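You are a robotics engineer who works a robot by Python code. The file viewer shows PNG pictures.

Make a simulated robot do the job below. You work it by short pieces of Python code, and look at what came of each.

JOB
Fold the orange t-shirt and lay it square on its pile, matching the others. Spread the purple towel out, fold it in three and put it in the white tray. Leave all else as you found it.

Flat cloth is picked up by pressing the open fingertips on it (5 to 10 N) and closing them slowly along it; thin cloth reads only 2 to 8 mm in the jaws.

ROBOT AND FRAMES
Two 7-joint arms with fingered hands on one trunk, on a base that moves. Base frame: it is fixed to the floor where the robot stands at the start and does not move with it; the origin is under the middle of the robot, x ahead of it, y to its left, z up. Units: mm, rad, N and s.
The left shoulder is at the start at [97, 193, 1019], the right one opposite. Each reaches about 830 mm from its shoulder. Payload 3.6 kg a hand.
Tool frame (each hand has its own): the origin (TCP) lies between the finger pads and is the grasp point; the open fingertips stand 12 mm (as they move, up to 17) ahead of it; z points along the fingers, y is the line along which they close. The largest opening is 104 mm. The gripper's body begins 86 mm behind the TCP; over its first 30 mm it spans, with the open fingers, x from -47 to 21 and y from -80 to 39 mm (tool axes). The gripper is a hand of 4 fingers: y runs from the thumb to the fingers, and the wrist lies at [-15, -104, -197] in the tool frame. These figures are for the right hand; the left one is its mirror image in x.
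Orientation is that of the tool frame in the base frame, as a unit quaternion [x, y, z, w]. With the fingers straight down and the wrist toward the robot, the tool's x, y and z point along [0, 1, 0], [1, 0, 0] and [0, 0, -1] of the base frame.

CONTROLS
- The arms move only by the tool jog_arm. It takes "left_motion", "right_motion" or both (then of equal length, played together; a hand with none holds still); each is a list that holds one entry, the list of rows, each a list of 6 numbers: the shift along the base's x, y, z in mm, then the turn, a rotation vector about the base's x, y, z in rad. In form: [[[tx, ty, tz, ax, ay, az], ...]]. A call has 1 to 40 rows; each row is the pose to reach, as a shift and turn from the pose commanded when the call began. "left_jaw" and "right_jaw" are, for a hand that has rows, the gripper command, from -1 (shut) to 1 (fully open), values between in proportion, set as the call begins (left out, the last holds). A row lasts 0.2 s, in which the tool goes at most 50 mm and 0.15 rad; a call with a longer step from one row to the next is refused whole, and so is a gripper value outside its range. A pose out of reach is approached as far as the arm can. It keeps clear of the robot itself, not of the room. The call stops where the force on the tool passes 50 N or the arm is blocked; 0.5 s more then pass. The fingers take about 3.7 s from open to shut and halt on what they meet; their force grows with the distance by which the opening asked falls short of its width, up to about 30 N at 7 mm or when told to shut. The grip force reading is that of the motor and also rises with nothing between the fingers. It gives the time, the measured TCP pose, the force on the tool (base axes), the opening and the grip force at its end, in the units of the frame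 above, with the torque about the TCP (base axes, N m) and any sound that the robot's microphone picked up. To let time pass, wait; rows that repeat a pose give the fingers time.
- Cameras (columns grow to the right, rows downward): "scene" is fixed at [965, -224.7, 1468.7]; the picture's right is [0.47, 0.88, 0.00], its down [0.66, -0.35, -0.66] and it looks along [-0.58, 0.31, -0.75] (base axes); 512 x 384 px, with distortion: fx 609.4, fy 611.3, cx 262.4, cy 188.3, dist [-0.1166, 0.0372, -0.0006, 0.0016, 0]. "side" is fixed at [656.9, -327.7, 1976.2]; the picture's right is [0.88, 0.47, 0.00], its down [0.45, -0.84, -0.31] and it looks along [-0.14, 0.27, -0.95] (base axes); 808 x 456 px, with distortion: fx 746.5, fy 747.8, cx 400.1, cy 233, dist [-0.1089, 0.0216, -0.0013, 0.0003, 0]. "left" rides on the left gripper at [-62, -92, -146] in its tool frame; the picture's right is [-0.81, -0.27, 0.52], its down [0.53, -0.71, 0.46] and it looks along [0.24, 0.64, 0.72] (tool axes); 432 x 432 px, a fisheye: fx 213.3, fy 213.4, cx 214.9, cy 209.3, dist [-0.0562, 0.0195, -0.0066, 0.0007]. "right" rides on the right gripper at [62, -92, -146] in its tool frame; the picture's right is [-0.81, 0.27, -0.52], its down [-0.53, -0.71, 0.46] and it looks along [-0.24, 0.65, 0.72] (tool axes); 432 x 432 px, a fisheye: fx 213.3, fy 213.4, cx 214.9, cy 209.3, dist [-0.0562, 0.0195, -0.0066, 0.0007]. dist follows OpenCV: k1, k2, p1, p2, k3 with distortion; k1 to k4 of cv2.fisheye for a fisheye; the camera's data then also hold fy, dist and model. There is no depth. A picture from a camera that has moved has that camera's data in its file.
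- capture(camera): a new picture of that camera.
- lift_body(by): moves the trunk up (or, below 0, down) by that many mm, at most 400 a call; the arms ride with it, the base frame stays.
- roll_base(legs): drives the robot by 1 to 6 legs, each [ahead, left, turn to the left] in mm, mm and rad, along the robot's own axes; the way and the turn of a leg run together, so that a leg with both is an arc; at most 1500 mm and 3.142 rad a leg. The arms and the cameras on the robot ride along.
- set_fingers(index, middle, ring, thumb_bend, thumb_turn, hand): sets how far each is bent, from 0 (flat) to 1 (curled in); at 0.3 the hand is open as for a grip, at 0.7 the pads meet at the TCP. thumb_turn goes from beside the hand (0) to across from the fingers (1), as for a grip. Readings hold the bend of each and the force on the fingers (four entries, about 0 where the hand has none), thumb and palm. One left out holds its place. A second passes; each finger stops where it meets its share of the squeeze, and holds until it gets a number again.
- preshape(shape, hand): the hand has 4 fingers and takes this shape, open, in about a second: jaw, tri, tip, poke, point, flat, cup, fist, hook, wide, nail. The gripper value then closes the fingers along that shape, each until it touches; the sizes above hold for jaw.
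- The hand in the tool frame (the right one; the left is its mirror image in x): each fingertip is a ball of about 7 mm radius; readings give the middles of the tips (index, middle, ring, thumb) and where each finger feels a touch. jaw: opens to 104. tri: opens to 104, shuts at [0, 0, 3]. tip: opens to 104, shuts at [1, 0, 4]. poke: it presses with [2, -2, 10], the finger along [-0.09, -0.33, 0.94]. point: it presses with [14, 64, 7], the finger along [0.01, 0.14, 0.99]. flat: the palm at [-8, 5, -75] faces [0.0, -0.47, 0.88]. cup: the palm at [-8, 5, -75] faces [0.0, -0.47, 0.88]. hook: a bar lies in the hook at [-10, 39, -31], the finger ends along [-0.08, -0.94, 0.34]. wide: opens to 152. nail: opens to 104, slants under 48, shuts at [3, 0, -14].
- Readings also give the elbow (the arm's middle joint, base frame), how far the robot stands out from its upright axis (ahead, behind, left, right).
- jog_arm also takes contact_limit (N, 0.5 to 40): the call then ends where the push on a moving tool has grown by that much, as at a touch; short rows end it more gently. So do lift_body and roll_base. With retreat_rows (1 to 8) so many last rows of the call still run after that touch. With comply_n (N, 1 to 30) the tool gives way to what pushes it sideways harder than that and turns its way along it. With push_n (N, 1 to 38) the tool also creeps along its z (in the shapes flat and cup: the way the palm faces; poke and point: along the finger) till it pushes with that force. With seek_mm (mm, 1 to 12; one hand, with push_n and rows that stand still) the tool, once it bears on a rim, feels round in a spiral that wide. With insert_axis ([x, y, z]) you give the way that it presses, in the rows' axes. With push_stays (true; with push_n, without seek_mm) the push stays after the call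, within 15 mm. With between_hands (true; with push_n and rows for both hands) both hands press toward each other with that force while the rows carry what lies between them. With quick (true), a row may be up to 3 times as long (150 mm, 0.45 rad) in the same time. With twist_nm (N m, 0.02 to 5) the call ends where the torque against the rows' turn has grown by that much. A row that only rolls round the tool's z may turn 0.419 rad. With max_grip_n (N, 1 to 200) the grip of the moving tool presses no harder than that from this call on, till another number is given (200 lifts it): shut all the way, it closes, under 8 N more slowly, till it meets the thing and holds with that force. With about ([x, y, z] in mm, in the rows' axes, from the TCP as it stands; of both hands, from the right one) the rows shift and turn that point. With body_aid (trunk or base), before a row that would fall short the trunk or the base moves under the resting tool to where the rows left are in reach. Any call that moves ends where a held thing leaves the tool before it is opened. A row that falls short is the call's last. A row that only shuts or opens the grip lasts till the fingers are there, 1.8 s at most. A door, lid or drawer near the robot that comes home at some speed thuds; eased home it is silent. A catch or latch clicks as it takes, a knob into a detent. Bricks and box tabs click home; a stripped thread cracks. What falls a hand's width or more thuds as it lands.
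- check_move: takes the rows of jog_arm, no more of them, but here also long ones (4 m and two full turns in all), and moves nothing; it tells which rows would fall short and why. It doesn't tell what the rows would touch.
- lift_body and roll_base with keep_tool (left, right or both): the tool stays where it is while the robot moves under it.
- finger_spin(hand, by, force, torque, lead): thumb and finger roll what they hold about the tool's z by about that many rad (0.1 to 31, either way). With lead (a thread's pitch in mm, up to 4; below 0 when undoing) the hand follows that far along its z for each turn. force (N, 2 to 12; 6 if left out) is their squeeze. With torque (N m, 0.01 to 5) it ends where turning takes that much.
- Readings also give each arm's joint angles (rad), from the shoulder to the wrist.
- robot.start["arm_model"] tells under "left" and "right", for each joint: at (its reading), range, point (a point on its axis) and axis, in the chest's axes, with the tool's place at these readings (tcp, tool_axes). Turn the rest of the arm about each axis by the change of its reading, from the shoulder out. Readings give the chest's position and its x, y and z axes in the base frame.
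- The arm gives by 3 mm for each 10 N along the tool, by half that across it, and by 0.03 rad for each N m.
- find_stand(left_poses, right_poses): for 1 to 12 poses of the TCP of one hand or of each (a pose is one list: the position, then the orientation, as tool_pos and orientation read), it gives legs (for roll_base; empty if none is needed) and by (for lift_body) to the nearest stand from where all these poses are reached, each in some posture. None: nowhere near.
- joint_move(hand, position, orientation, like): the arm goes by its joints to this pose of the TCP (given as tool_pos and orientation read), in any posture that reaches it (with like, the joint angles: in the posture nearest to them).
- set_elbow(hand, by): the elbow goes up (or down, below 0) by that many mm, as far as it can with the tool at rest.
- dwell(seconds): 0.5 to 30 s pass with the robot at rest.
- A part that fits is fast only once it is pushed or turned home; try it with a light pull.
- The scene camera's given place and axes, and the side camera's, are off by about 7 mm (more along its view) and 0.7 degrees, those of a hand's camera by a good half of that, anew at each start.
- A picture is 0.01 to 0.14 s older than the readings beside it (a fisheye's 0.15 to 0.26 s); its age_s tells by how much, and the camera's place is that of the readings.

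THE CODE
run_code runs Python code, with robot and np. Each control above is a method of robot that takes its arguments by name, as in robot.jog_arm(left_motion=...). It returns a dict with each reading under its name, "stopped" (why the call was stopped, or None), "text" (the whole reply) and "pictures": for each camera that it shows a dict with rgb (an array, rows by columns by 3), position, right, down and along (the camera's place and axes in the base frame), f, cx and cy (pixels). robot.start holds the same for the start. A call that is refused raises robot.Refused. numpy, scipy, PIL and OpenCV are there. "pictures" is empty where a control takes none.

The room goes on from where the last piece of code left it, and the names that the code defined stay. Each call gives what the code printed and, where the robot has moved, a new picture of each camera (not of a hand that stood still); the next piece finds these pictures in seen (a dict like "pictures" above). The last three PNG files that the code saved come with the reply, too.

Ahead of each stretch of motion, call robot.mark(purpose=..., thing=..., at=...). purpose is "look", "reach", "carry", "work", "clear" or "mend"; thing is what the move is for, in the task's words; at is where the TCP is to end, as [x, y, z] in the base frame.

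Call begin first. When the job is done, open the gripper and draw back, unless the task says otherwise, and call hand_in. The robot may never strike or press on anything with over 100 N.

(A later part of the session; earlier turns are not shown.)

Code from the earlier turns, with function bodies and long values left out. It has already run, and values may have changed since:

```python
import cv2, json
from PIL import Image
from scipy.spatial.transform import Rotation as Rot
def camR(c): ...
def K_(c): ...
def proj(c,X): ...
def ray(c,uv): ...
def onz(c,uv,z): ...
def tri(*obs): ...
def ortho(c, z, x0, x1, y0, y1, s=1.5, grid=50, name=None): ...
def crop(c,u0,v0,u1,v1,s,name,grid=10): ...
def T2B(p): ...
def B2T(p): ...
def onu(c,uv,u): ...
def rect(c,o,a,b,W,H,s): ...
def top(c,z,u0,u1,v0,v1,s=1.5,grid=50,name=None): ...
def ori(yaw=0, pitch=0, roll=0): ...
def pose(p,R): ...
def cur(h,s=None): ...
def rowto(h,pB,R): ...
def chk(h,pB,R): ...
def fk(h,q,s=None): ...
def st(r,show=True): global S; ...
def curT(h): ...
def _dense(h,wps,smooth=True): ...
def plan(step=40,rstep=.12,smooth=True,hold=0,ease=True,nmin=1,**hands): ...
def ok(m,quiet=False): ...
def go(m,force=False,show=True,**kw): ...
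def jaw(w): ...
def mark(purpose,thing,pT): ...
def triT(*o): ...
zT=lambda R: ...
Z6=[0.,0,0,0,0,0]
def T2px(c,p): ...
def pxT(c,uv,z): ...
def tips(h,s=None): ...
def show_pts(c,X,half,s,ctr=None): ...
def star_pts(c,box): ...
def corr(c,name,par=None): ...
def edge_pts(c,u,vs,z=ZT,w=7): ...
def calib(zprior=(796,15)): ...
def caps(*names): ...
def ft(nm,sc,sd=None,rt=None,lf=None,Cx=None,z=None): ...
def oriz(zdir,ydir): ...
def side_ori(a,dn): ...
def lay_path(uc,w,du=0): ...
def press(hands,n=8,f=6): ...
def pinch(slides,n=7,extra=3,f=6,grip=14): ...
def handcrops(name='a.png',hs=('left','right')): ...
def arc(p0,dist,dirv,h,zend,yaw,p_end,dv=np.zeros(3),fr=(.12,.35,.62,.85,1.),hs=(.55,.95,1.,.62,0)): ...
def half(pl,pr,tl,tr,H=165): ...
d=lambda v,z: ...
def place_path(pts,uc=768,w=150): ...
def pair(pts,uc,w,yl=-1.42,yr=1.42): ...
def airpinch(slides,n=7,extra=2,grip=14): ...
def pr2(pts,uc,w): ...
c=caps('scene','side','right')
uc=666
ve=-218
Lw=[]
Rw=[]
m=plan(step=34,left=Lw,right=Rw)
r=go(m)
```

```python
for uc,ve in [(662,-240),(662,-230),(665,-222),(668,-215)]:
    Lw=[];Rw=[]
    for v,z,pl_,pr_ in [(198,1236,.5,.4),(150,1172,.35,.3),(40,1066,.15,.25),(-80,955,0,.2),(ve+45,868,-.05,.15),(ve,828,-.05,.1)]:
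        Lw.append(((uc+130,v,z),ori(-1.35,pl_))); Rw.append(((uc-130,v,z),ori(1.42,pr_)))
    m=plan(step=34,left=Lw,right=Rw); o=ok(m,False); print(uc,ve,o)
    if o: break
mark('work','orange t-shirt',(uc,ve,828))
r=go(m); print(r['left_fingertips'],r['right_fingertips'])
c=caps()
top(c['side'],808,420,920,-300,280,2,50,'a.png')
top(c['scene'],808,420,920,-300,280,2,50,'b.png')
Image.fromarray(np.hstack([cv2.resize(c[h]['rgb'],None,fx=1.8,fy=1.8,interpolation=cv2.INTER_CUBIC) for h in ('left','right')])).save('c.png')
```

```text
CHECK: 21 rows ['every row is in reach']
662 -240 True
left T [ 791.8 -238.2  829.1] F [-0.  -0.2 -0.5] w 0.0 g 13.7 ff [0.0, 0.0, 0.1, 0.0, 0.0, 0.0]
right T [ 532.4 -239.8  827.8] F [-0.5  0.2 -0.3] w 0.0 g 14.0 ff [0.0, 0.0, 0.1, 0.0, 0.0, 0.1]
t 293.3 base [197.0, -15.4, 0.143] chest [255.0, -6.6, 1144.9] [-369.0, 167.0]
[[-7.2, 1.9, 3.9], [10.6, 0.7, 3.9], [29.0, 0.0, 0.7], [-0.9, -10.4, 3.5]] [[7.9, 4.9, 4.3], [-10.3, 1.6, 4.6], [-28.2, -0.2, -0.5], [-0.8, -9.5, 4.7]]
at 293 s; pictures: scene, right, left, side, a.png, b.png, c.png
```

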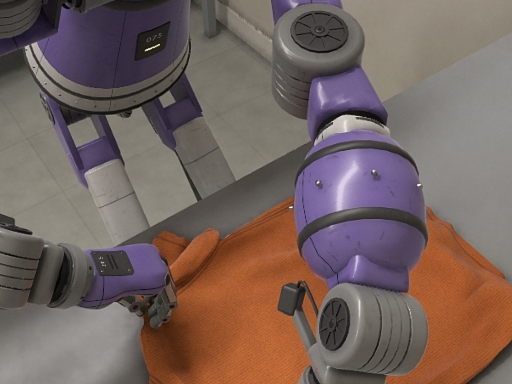

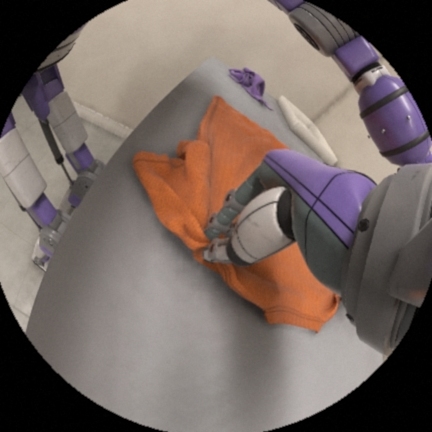

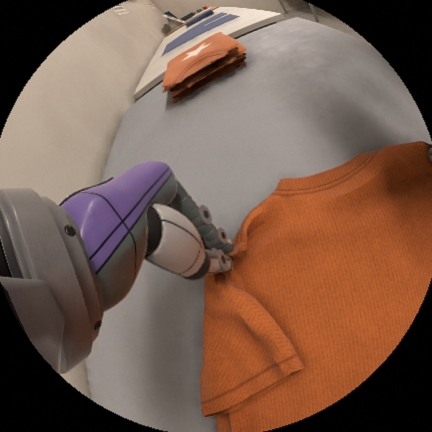

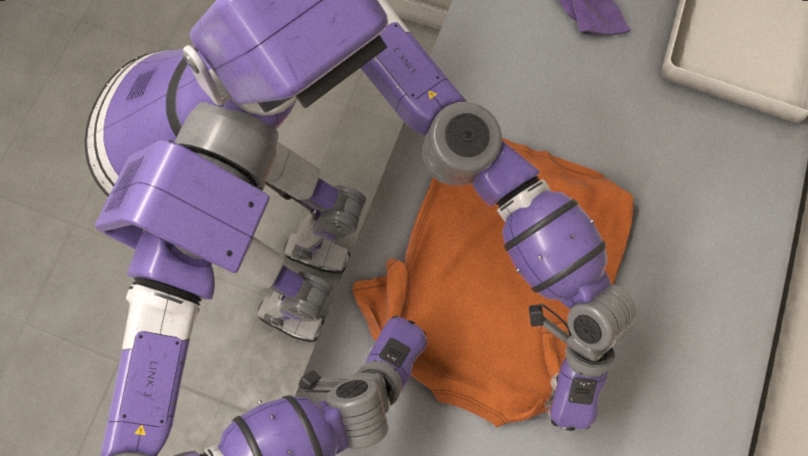

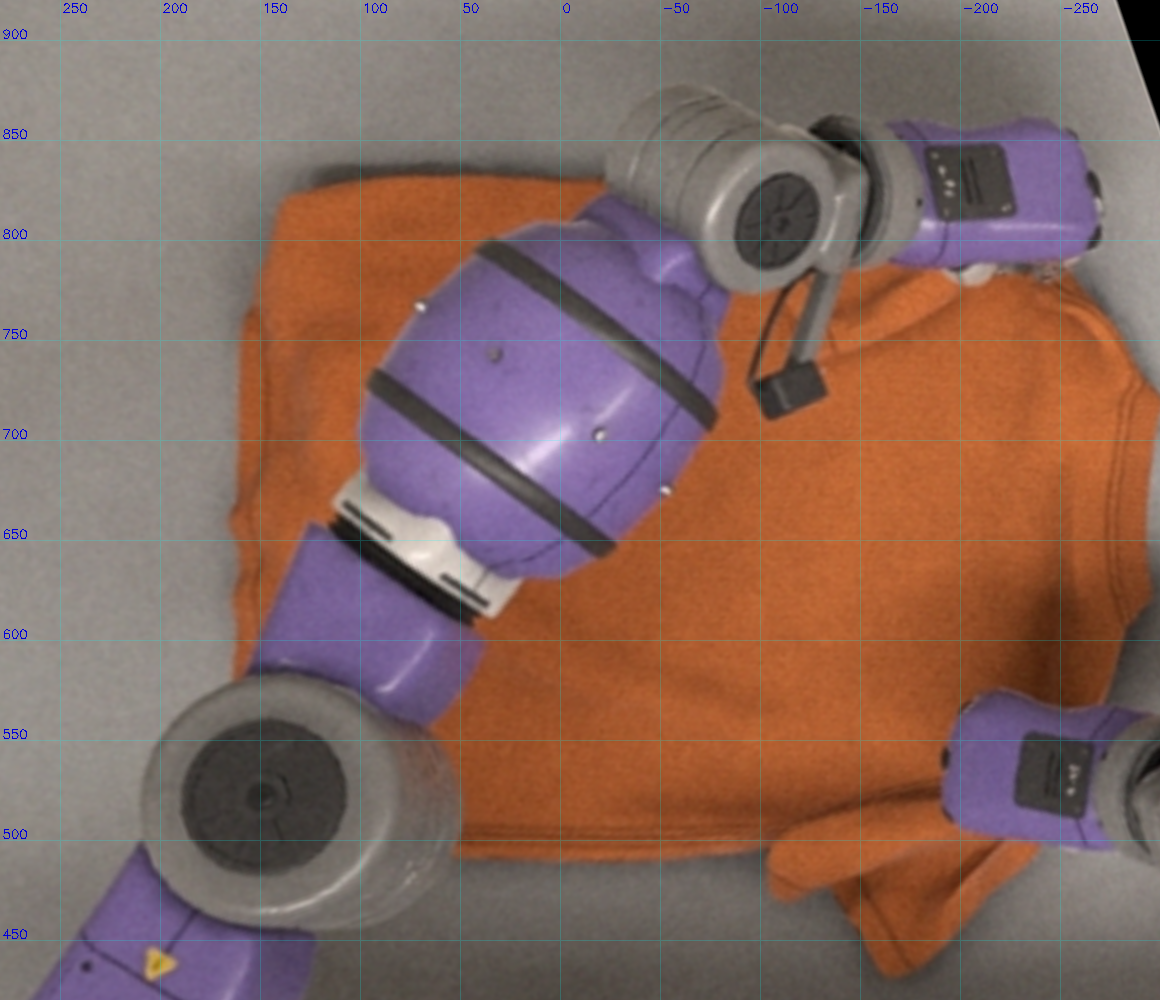

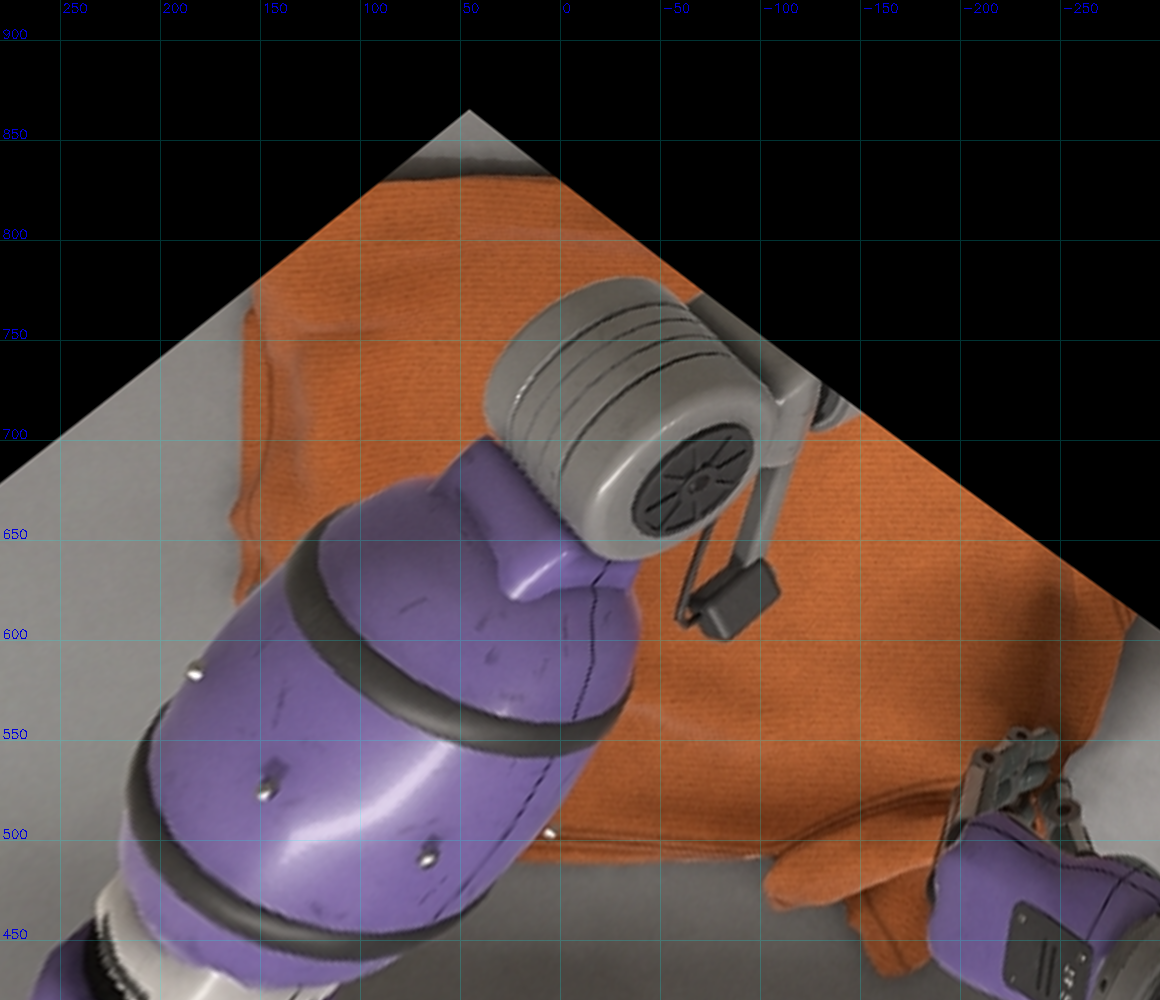

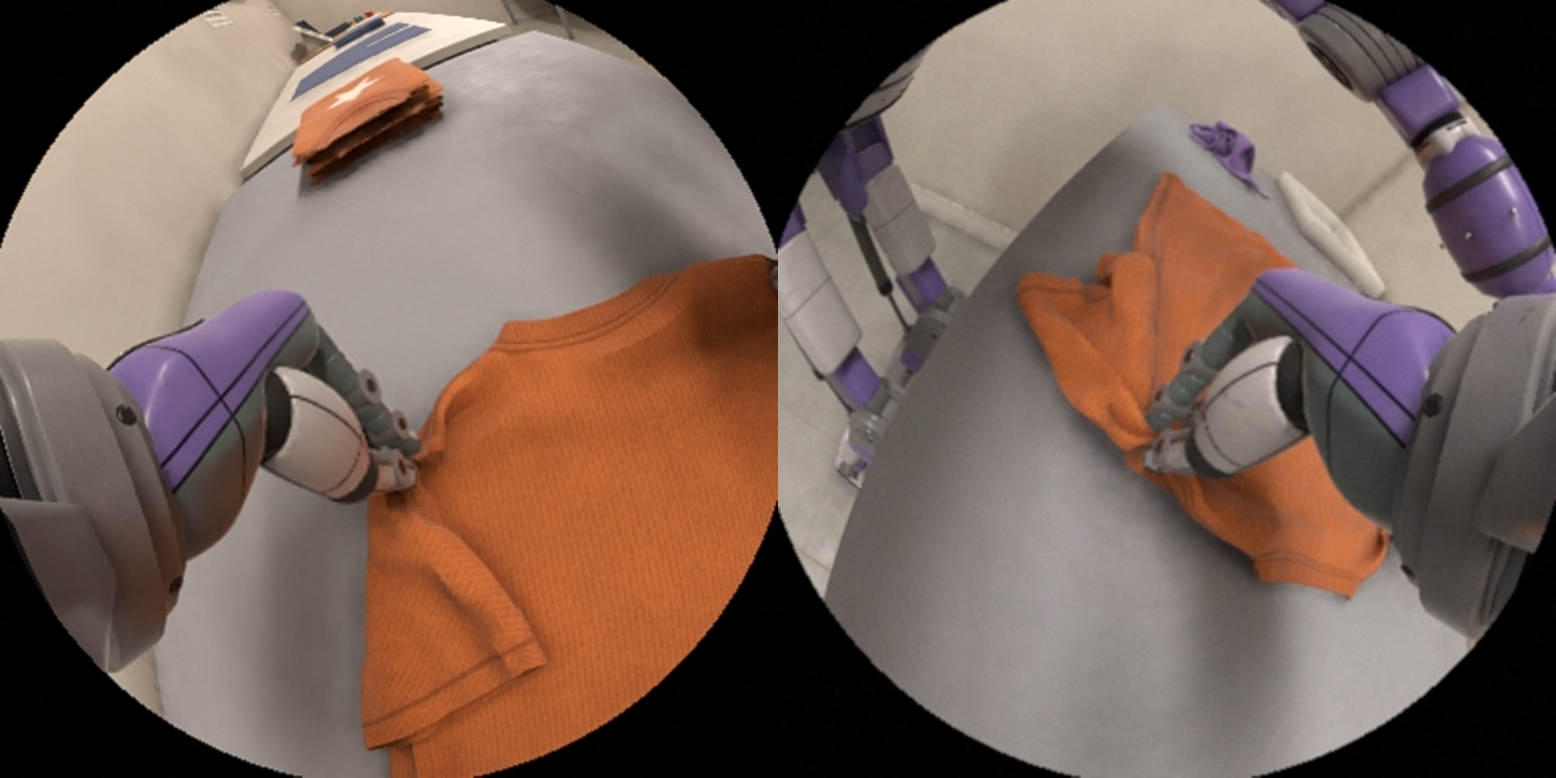

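```python
def poseB(pT,R): return [float(x) for x in T2B(pT)]+[float(x) for x in Rot.from_matrix(R).as_quat()]
Lp=[poseB((500,148,812),ori(-.25,0)),poseB((571,148,880),ori(-.25,0)),poseB((642,148,825),ori(-.25,.2)),poseB((822,125,812),ori(-.2,0)),poseB((685,130,825),ori(-.2,-.2))]
Rp=[poseB((442,-168,812),ori(.9,0)),poseB((571,-168,930),ori(.6,0)),poseB((700,-168,828),ori(.1,.2)),poseB((750,-130,815),ori(.3,0)),poseB((620,-170,828),ori(.3,-.2))]
r=robot.find_stand(left_poses=Lp,right_poses=Rp); print(r['text'])
print({k:v for k,v in r.items() if k not in('text','pictures')})
```

```text
legs: [[75.0, 150.0, 0.0]]
by: 100.0
{'stopped': None, 'legs': [[75.0, 150.0, 0.0]], 'by': 100.0}
at 293 s; pictures: scene, side
```

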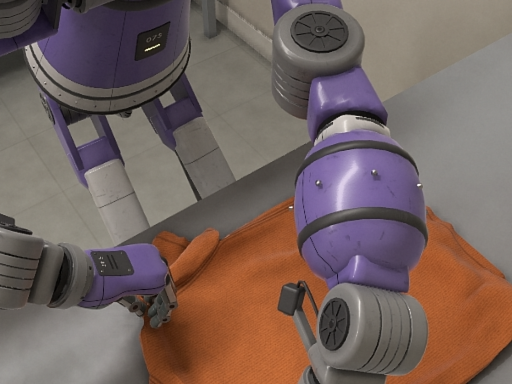

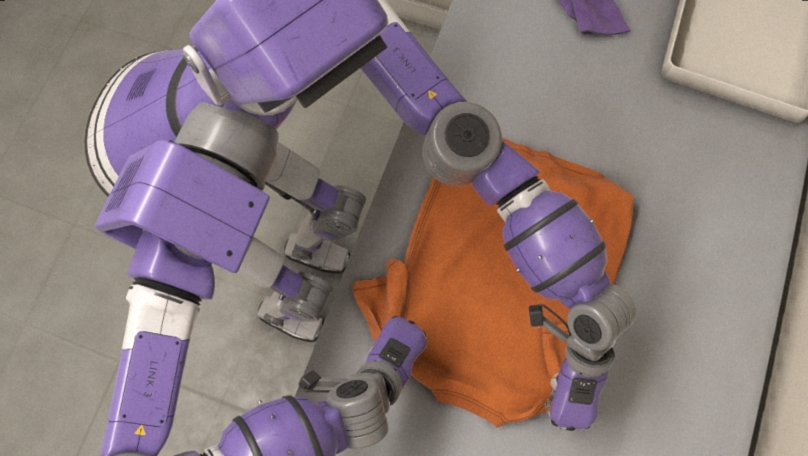

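```python
LT=[((500,148,812),ori(-.25,0)),((571,148,880),ori(-.25,0)),((642,148,825),ori(-.25,.2)),((822,125,812),ori(-.2,0)),((685,130,825),ori(-.2,-.2))]
RTp=[((442,-168,812),ori(.9,0)),((571,-168,930),ori(.6,0)),((700,-168,828),ori(.1,.2)),((750,-130,815),ori(.3,0)),((620,-170,828),ori(.3,-.2))]
for back,up in [(60,0),(90,0),(120,0),(60,80),(90,80),(120,80)]:
    d=np.array([back,0,-up])
    res=[]
    for h,W in (('left',LT),('right',RTp)):
        for p,R in W:
            m=plan(step=400,rstep=1.,**{h:[(np.array(p)+d+[0,0,60],R),(np.array(p)+d,R)]})
            t=robot.check_move(**m)['text']; res.append('ok' if t.startswith('every row') else t.split('(row')[1][:45])
    print(back,up,res)
```

```text
60 0 [' 2: joint 4 at its end (1 is at the shoulder)', 'ok', 'ok', 'ok', 'ok', ' 1: joint 4 at its end (1 is at the shoulder)', 'ok', 'ok', ' 1: the arm would meet the other arm; short b', 'ok']
90 0 ['ok', 'ok', 'ok', 'ok', 'ok', 'ok', 'ok', ' 2: the arm would meet the other arm; short b', ' 1: the arm would meet the other arm; short b', 'ok']
120 0 ['ok', 'ok', 'ok', 'ok', 'ok', 'ok', ' 2: the arm would meet the other arm; short b', ' 1: the arm would meet the other arm; short b', ' 1: the arm would meet the other arm; short b', ' 2: the arm would meet the other arm; short b']
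60 80 ['ok', 'ok', 'ok', 'ok', 'ok', 'ok', 'ok', 'ok', ' 2: the arm would meet the other arm; short b', 'ok']
90 80 ['ok', 'ok', 'ok', 'ok', 'ok', 'ok', 'ok', 'ok', ' 2: the arm would meet the other arm; short b', 'ok']
120 80 ['ok', 'ok', 'ok', ' 2: the arm is stretched; short by 22.0 mm an', 'ok', 'ok', 'ok', 'ok', ' 2: the arm would meet the other arm; short b', 'ok']
at 293 s; pictures: scene, side
```

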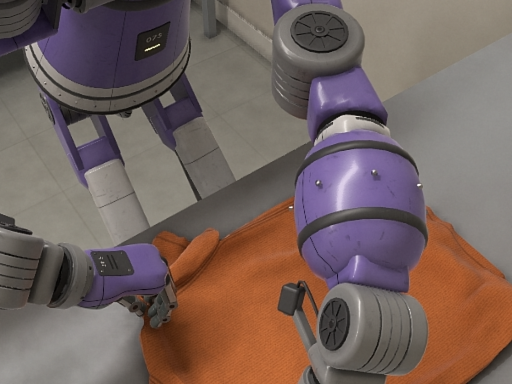

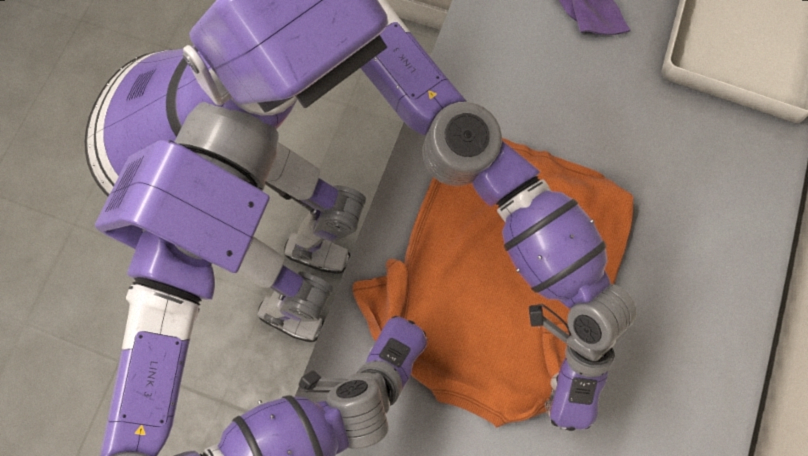

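```python
mark('reach','orange t-shirt near sleeve and hem corner',(450,-200,905))
r=st(robot.jog_arm(left_motion=[[Z6]],right_motion=[[Z6]],left_jaw=jaw(30),right_jaw=jaw(30)),False)
pl,Rl=curT('left'); pr,Rr=curT('right')
m=plan(step=45,rstep=.14,left=[(pl+[0,2,50],Rl),((735,-40,935),ori(-.9,0)),((612,185,905),ori(-.35,0))],
 right=[(pr+[0,0,50],Rr),((540,-235,900),ori(1.2,0)),((548,-215,900),ori(.95,0))])
r=go(m,left_jaw=jaw(36),right_jaw=jaw(36))
r=st(robot.roll_base(legs=[[-100,0,0]]))
c=caps()
top(c['side'],806,400,880,-330,220,2.2,50,'a.png')
top(c['scene'],806,400,880,-330,220,2.2,50,'b.png')
Image.fromarray(np.hstack([cv2.resize(c[h]['rgb'],None,fx=1.8,fy=1.8,interpolation=cv2.INTER_CUBIC) for h in ('left','right')])).save('c.png')
```

```text
left T [611.4 185.1 904.5] F [ 0.1 -0.4 -0.4] w 36.0 g 0.2 ff [0.0, 0.0, 0.1, 0.0, 0.0, 0.1]
right T [ 547.9 -214.9  900.2] F [-0.3 -0.1 -0.2] w 34.8 g 0.0 ff [0.0, 0.1, 0.0, 0.0, 0.0, 0.0]
t 297.4 base [197.0, -15.5, 0.143] chest [254.6, -6.7, 1146.4] [-368.0, 168.0]
left T [511.5 183.1 904.8] F [ 0.2 -0.1 -0.3] w 36.0 g 0.0 ff [0.0, 0.0, 0.0, 0.0, 0.0, 0.1]
right T [ 446.7 -216.4  900. ] F [-0.3 -0.1 -0.4] w 34.8 g 0.0 ff [0.0, 0.0, 0.1, 0.0, 0.0, 0.0]
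t 299.1 base [97.3, -30.4, 0.145] chest [154.9, -21.6, 1146.4] [-370.0, 167.0]
at 299 s; pictures: scene, right, left, side, a.png, b.png, c.png
```

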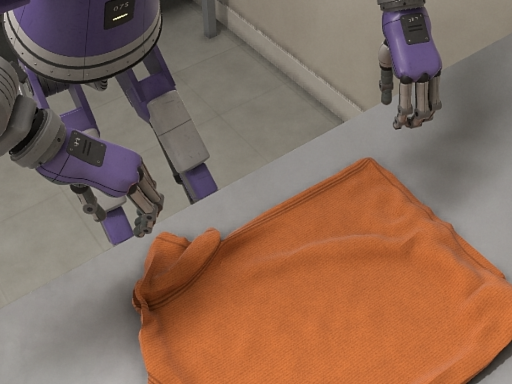

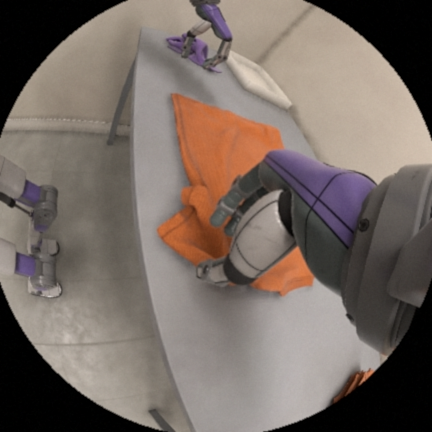

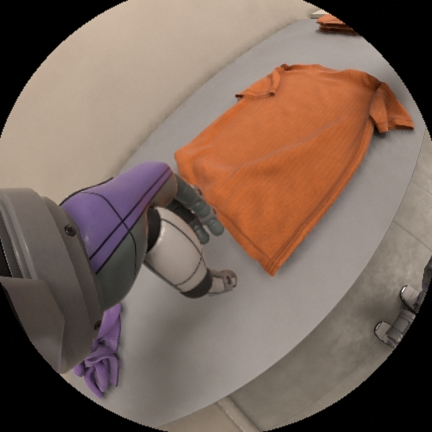

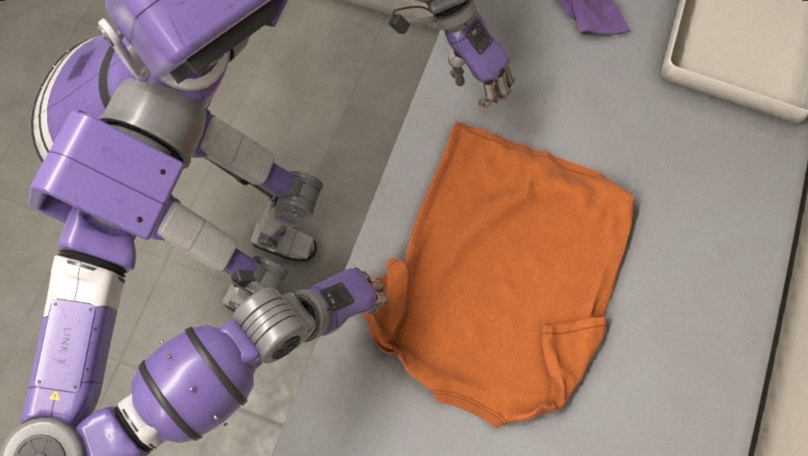

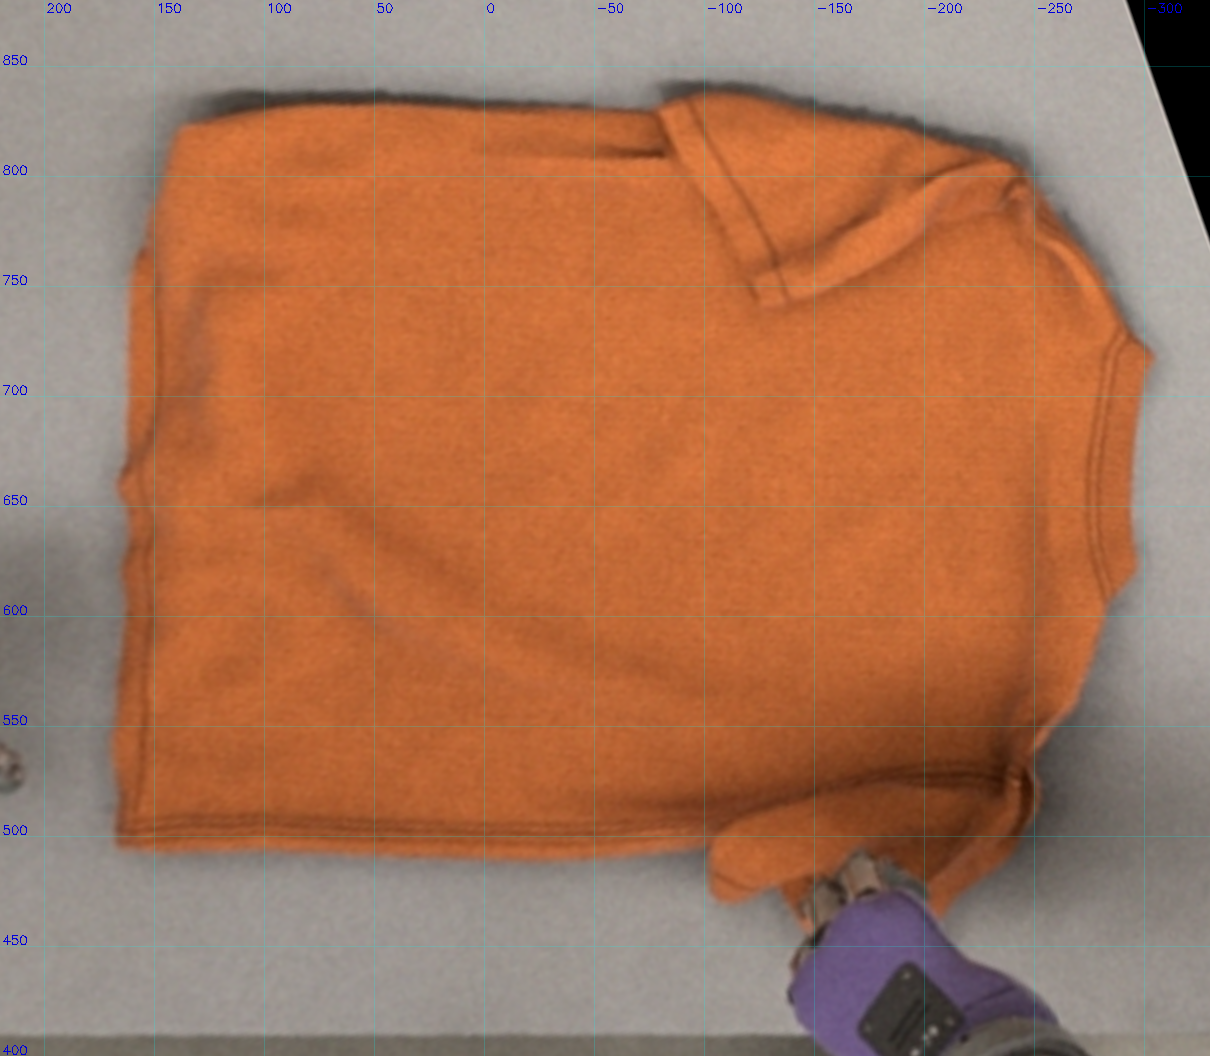

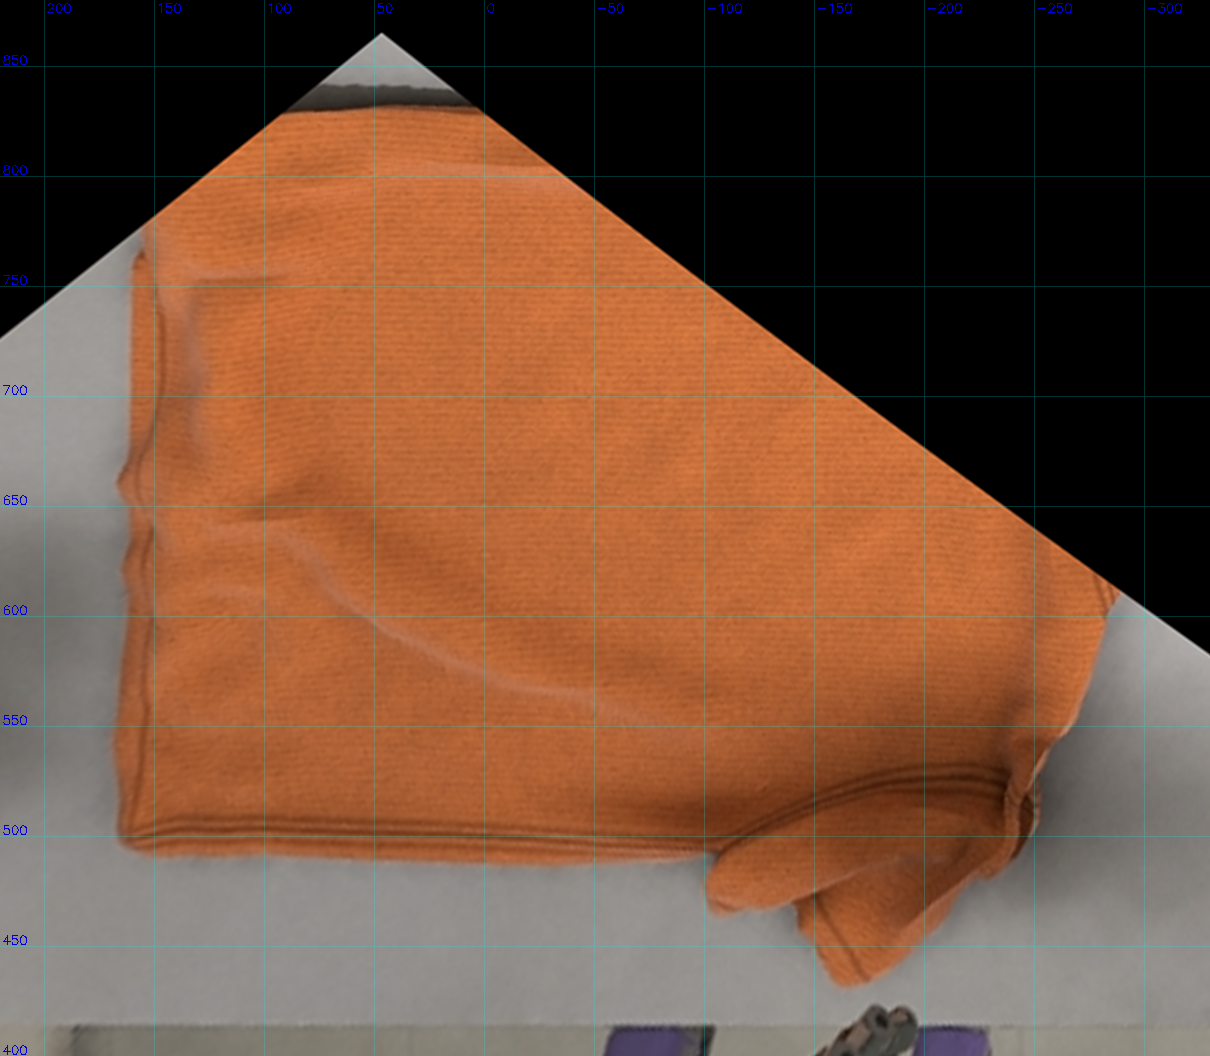

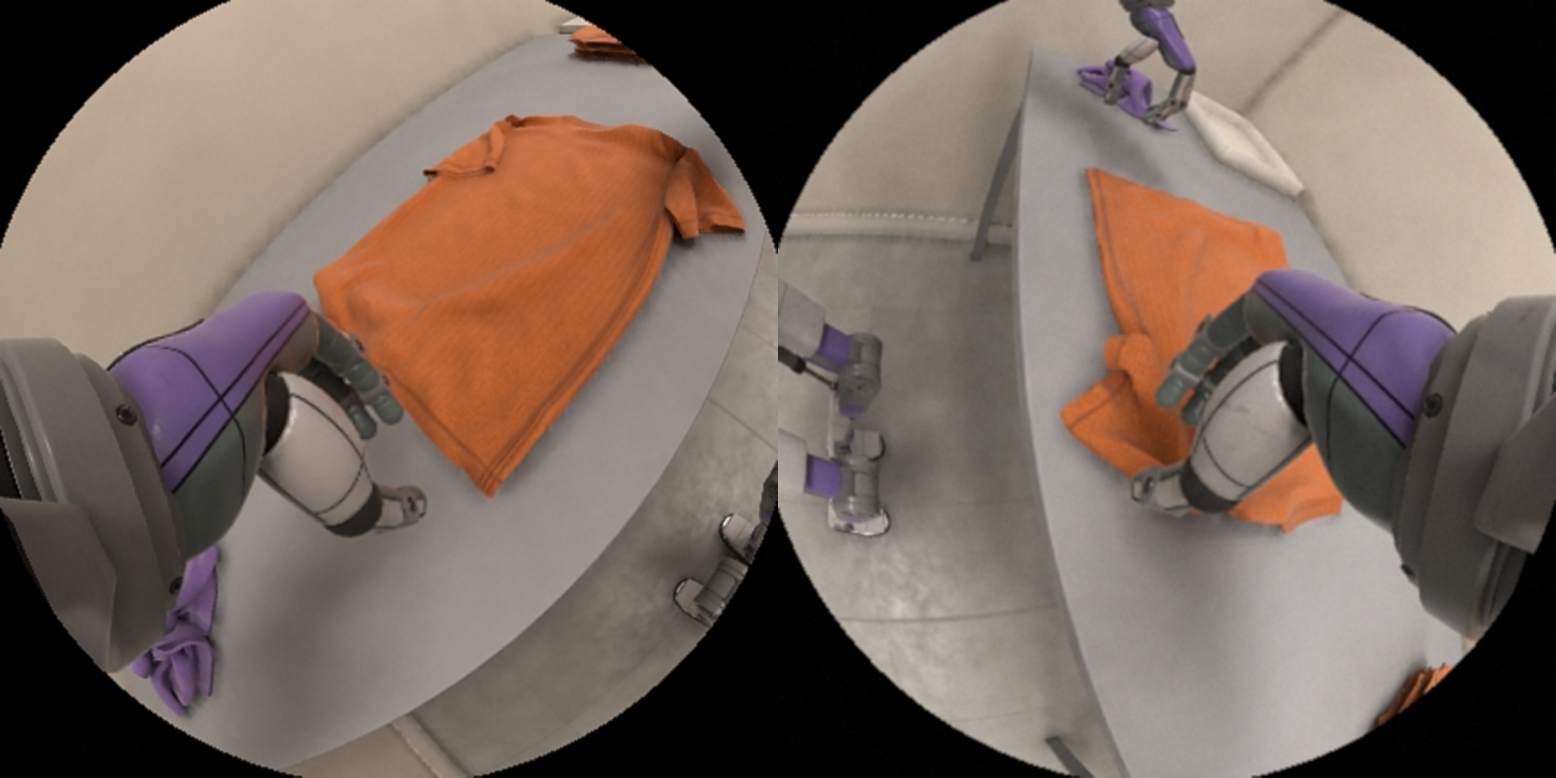

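```python
mark('reach','orange t-shirt near sleeve and hem corner',(450,-178,813))
m=plan(step=30,left=[((501,149,865),ori(-.22,0)),((501,148,825),ori(-.2,0))],right=[((450,-180,865),ori(.9,0)),((450,-178,825),ori(.9,0))])
r=go(m); r=press(['left','right'])
c=handcrops('a.png')
```

```text
left T [500.3 147.9 825.1] F [ 0.2 -0.2 -0.2] w 36.0 g 0.0 ff [0.0, 0.0, 0.0, 0.0, 0.0, 0.1]
right T [ 449.2 -177.7  824.7] F [-0.4  0.1  0. ] w 34.8 g 0.0 ff [0.0, 0.0, 0.1, 0.0, 0.0, 0.0]
t 300.5 base [96.9, -30.5, 0.145] chest [154.2, -21.7, 1146.4] [-370.0, 167.0]
left T [501.1 147.7 813.5] F [-0.3  0.6  6.7] w 35.4 g 0.0 ff [0.0, 0.0, 0.1, 0.0, 0.0, 0.0]
right T [ 449.1 -177.3  812.6] F [-0.5 -0.6  6. ] w 34.5 g 0.2 ff [0.1, 0.1, 0.1, 0.0, 0.1, 0.1]
t 302.6 base [96.9, -30.5, 0.145] chest [153.5, -21.8, 1146.5] [-370.0, 167.0]
at 303 s; pictures: scene, right, left, side, a.png
```

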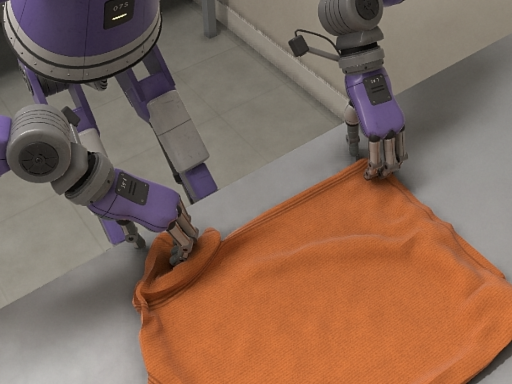

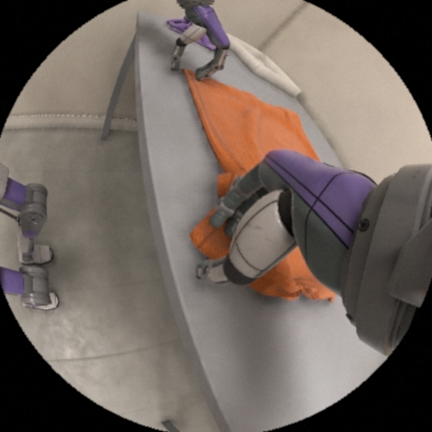

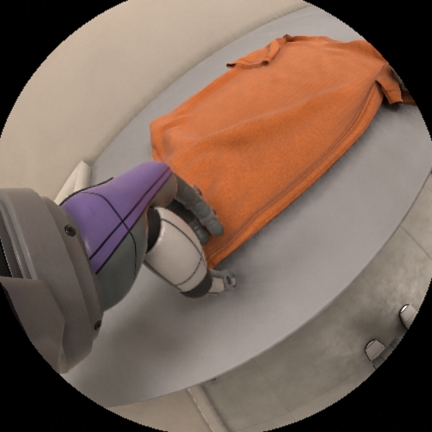

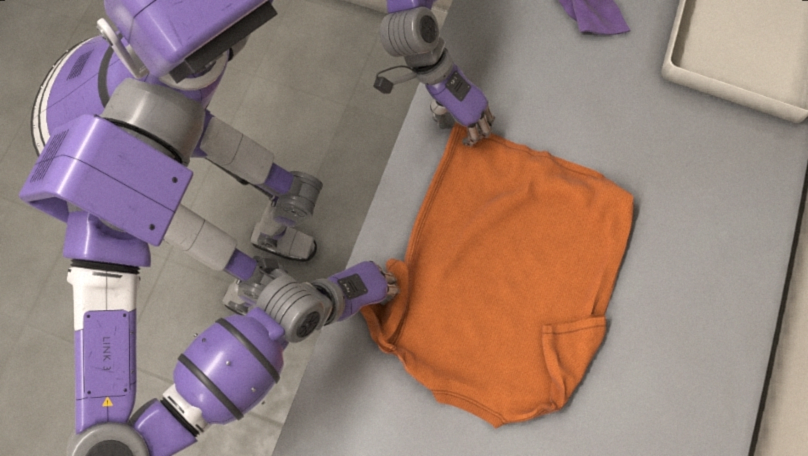

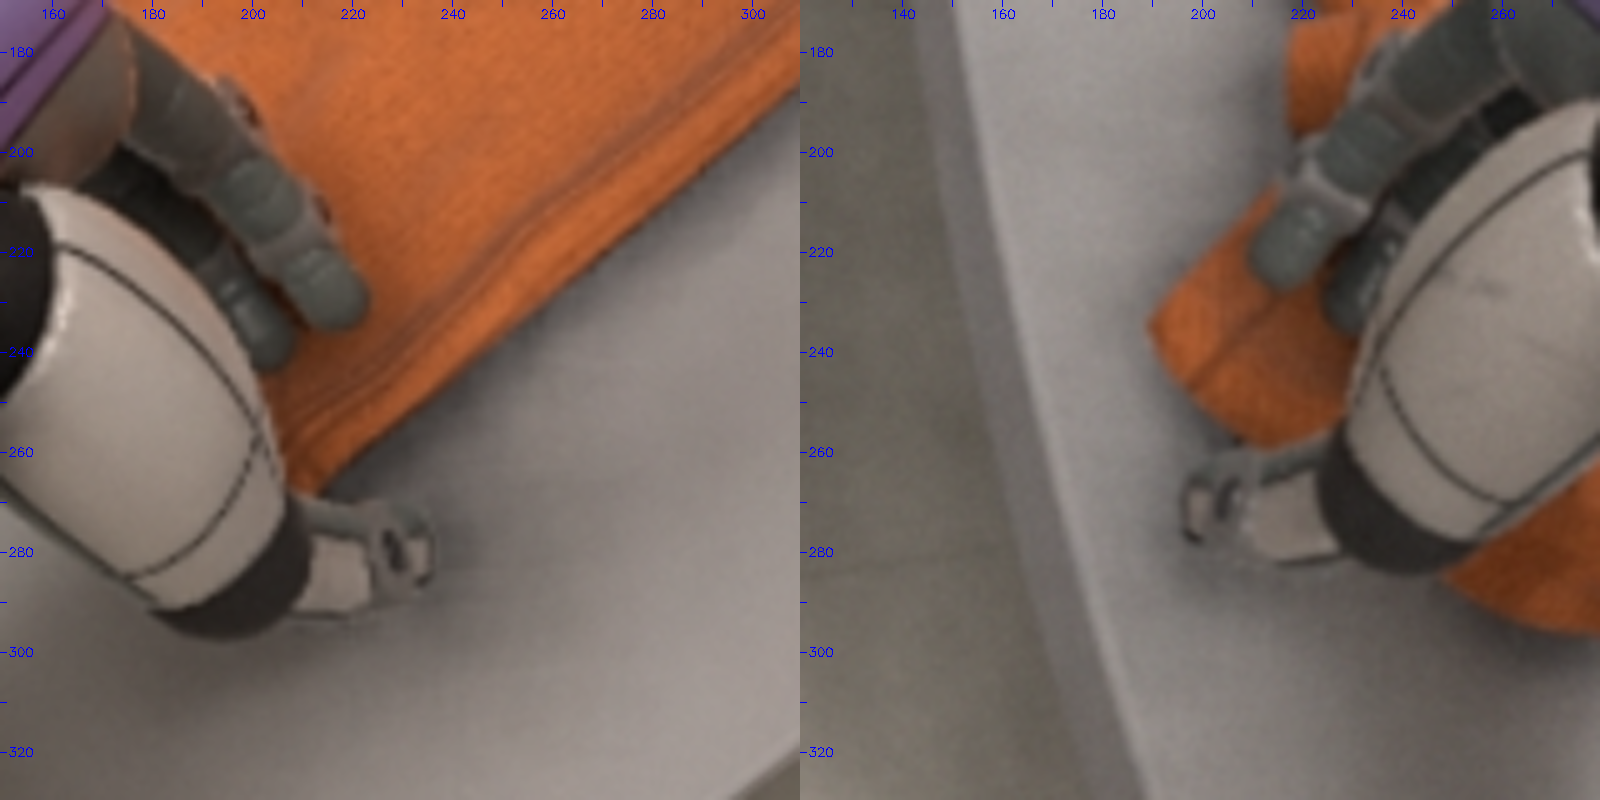

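```python
r=pinch({'left':15*np.array([np.cos(-.2),np.sin(-.2),0]),'right':15*np.array([np.cos(.9),np.sin(.9),0])})
pl,_=curT('left'); pr,_=curT('right')
mark('work','orange t-shirt near side',(680,-166,834))
Lw=[((522,145,842),ori(-.2,0)),((560,145,868),ori(-.2,.05)),((605,145,856),ori(-.2,.15)),((626,145,828),ori(-.2,.25))]
Rw=[((478,-166,872),ori(.75,0)),((555,-166,916),ori(.4,.05)),((640,-166,892),ori(.1,.15)),((680,-166,834),ori(-.05,.25))]
m=plan(step=28,left=Lw,right=Rw); r=go(m); print(r['left_fingertips'],r['right_fingertips'])
c=caps()
top(c['side'],806,480,880,-330,220,2.2,50,'a.png')
top(c['scene'],806,480,880,-330,220,2.2,50,'b.png')
Image.fromarray(np.hstack([cv2.resize(c[h]['rgb'],None,fx=1.8,fy=1.8,interpolation=cv2.INTER_CUBIC) for h in ('left','right')])).save('c.png')
```

```text
left T [515.2 143.9 813.6] F [-0.5 -0.5  3.5] w 0.0 g 14.4 ff [0.0, 0.1, 0.0, 0.1, 0.0, 0.1]
right T [ 458.  -165.7  812.8] F [-1.1  0.2  3.5] w 0.0 g 14.2 ff [0.1, 0.1, 0.0, 0.0, 0.1, 0.0]
t 305.2 base [96.9, -30.5, 0.145] chest [153.7, -21.9, 1146.4] [-370.0, 167.0]
left [[-6.8, 1.2, 4.1], [11.2, 1.5, 4.0], [27.0, 0.3, 1.0], [0.4, -8.4, 3.7]]
right [[3.0, 3.8, 4.0], [-11.7, 4.4, 3.9], [-28.8, 0.4, -0.4], [-3.2, -9.5, 3.9]]
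left T [625.  145.9 825.8] F [-0.1  0.1 -0.2] w 0.0 g 14.3 ff [0.0, 0.0, 0.0, 0.1, 0.0, 0.0]
right T [ 680.1 -166.5  832.2] F [-0.4  0.4 -0.1] w 0.0 g 14.3 ff [0.0, 0.0, 0.0, 0.0, 0.0, 0.1]
t 308.4 base [96.9, -30.5, 0.145] chest [154.2, -21.7, 1146.4] [-370.0, 167.0]
[[-6.8, 1.2, 4.1], [11.2, 1.5, 4.0], [27.0, 0.3, 1.0], [0.5, -7.9, 3.4]] [[5.3, 4.4, 4.9], [-11.7, 4.4, 3.9], [-28.8, 0.4, -0.4], [-1.9, -7.7, 3.1]]
at 309 s; pictures: scene, right, left, side, a.png, b.png, c.png
```

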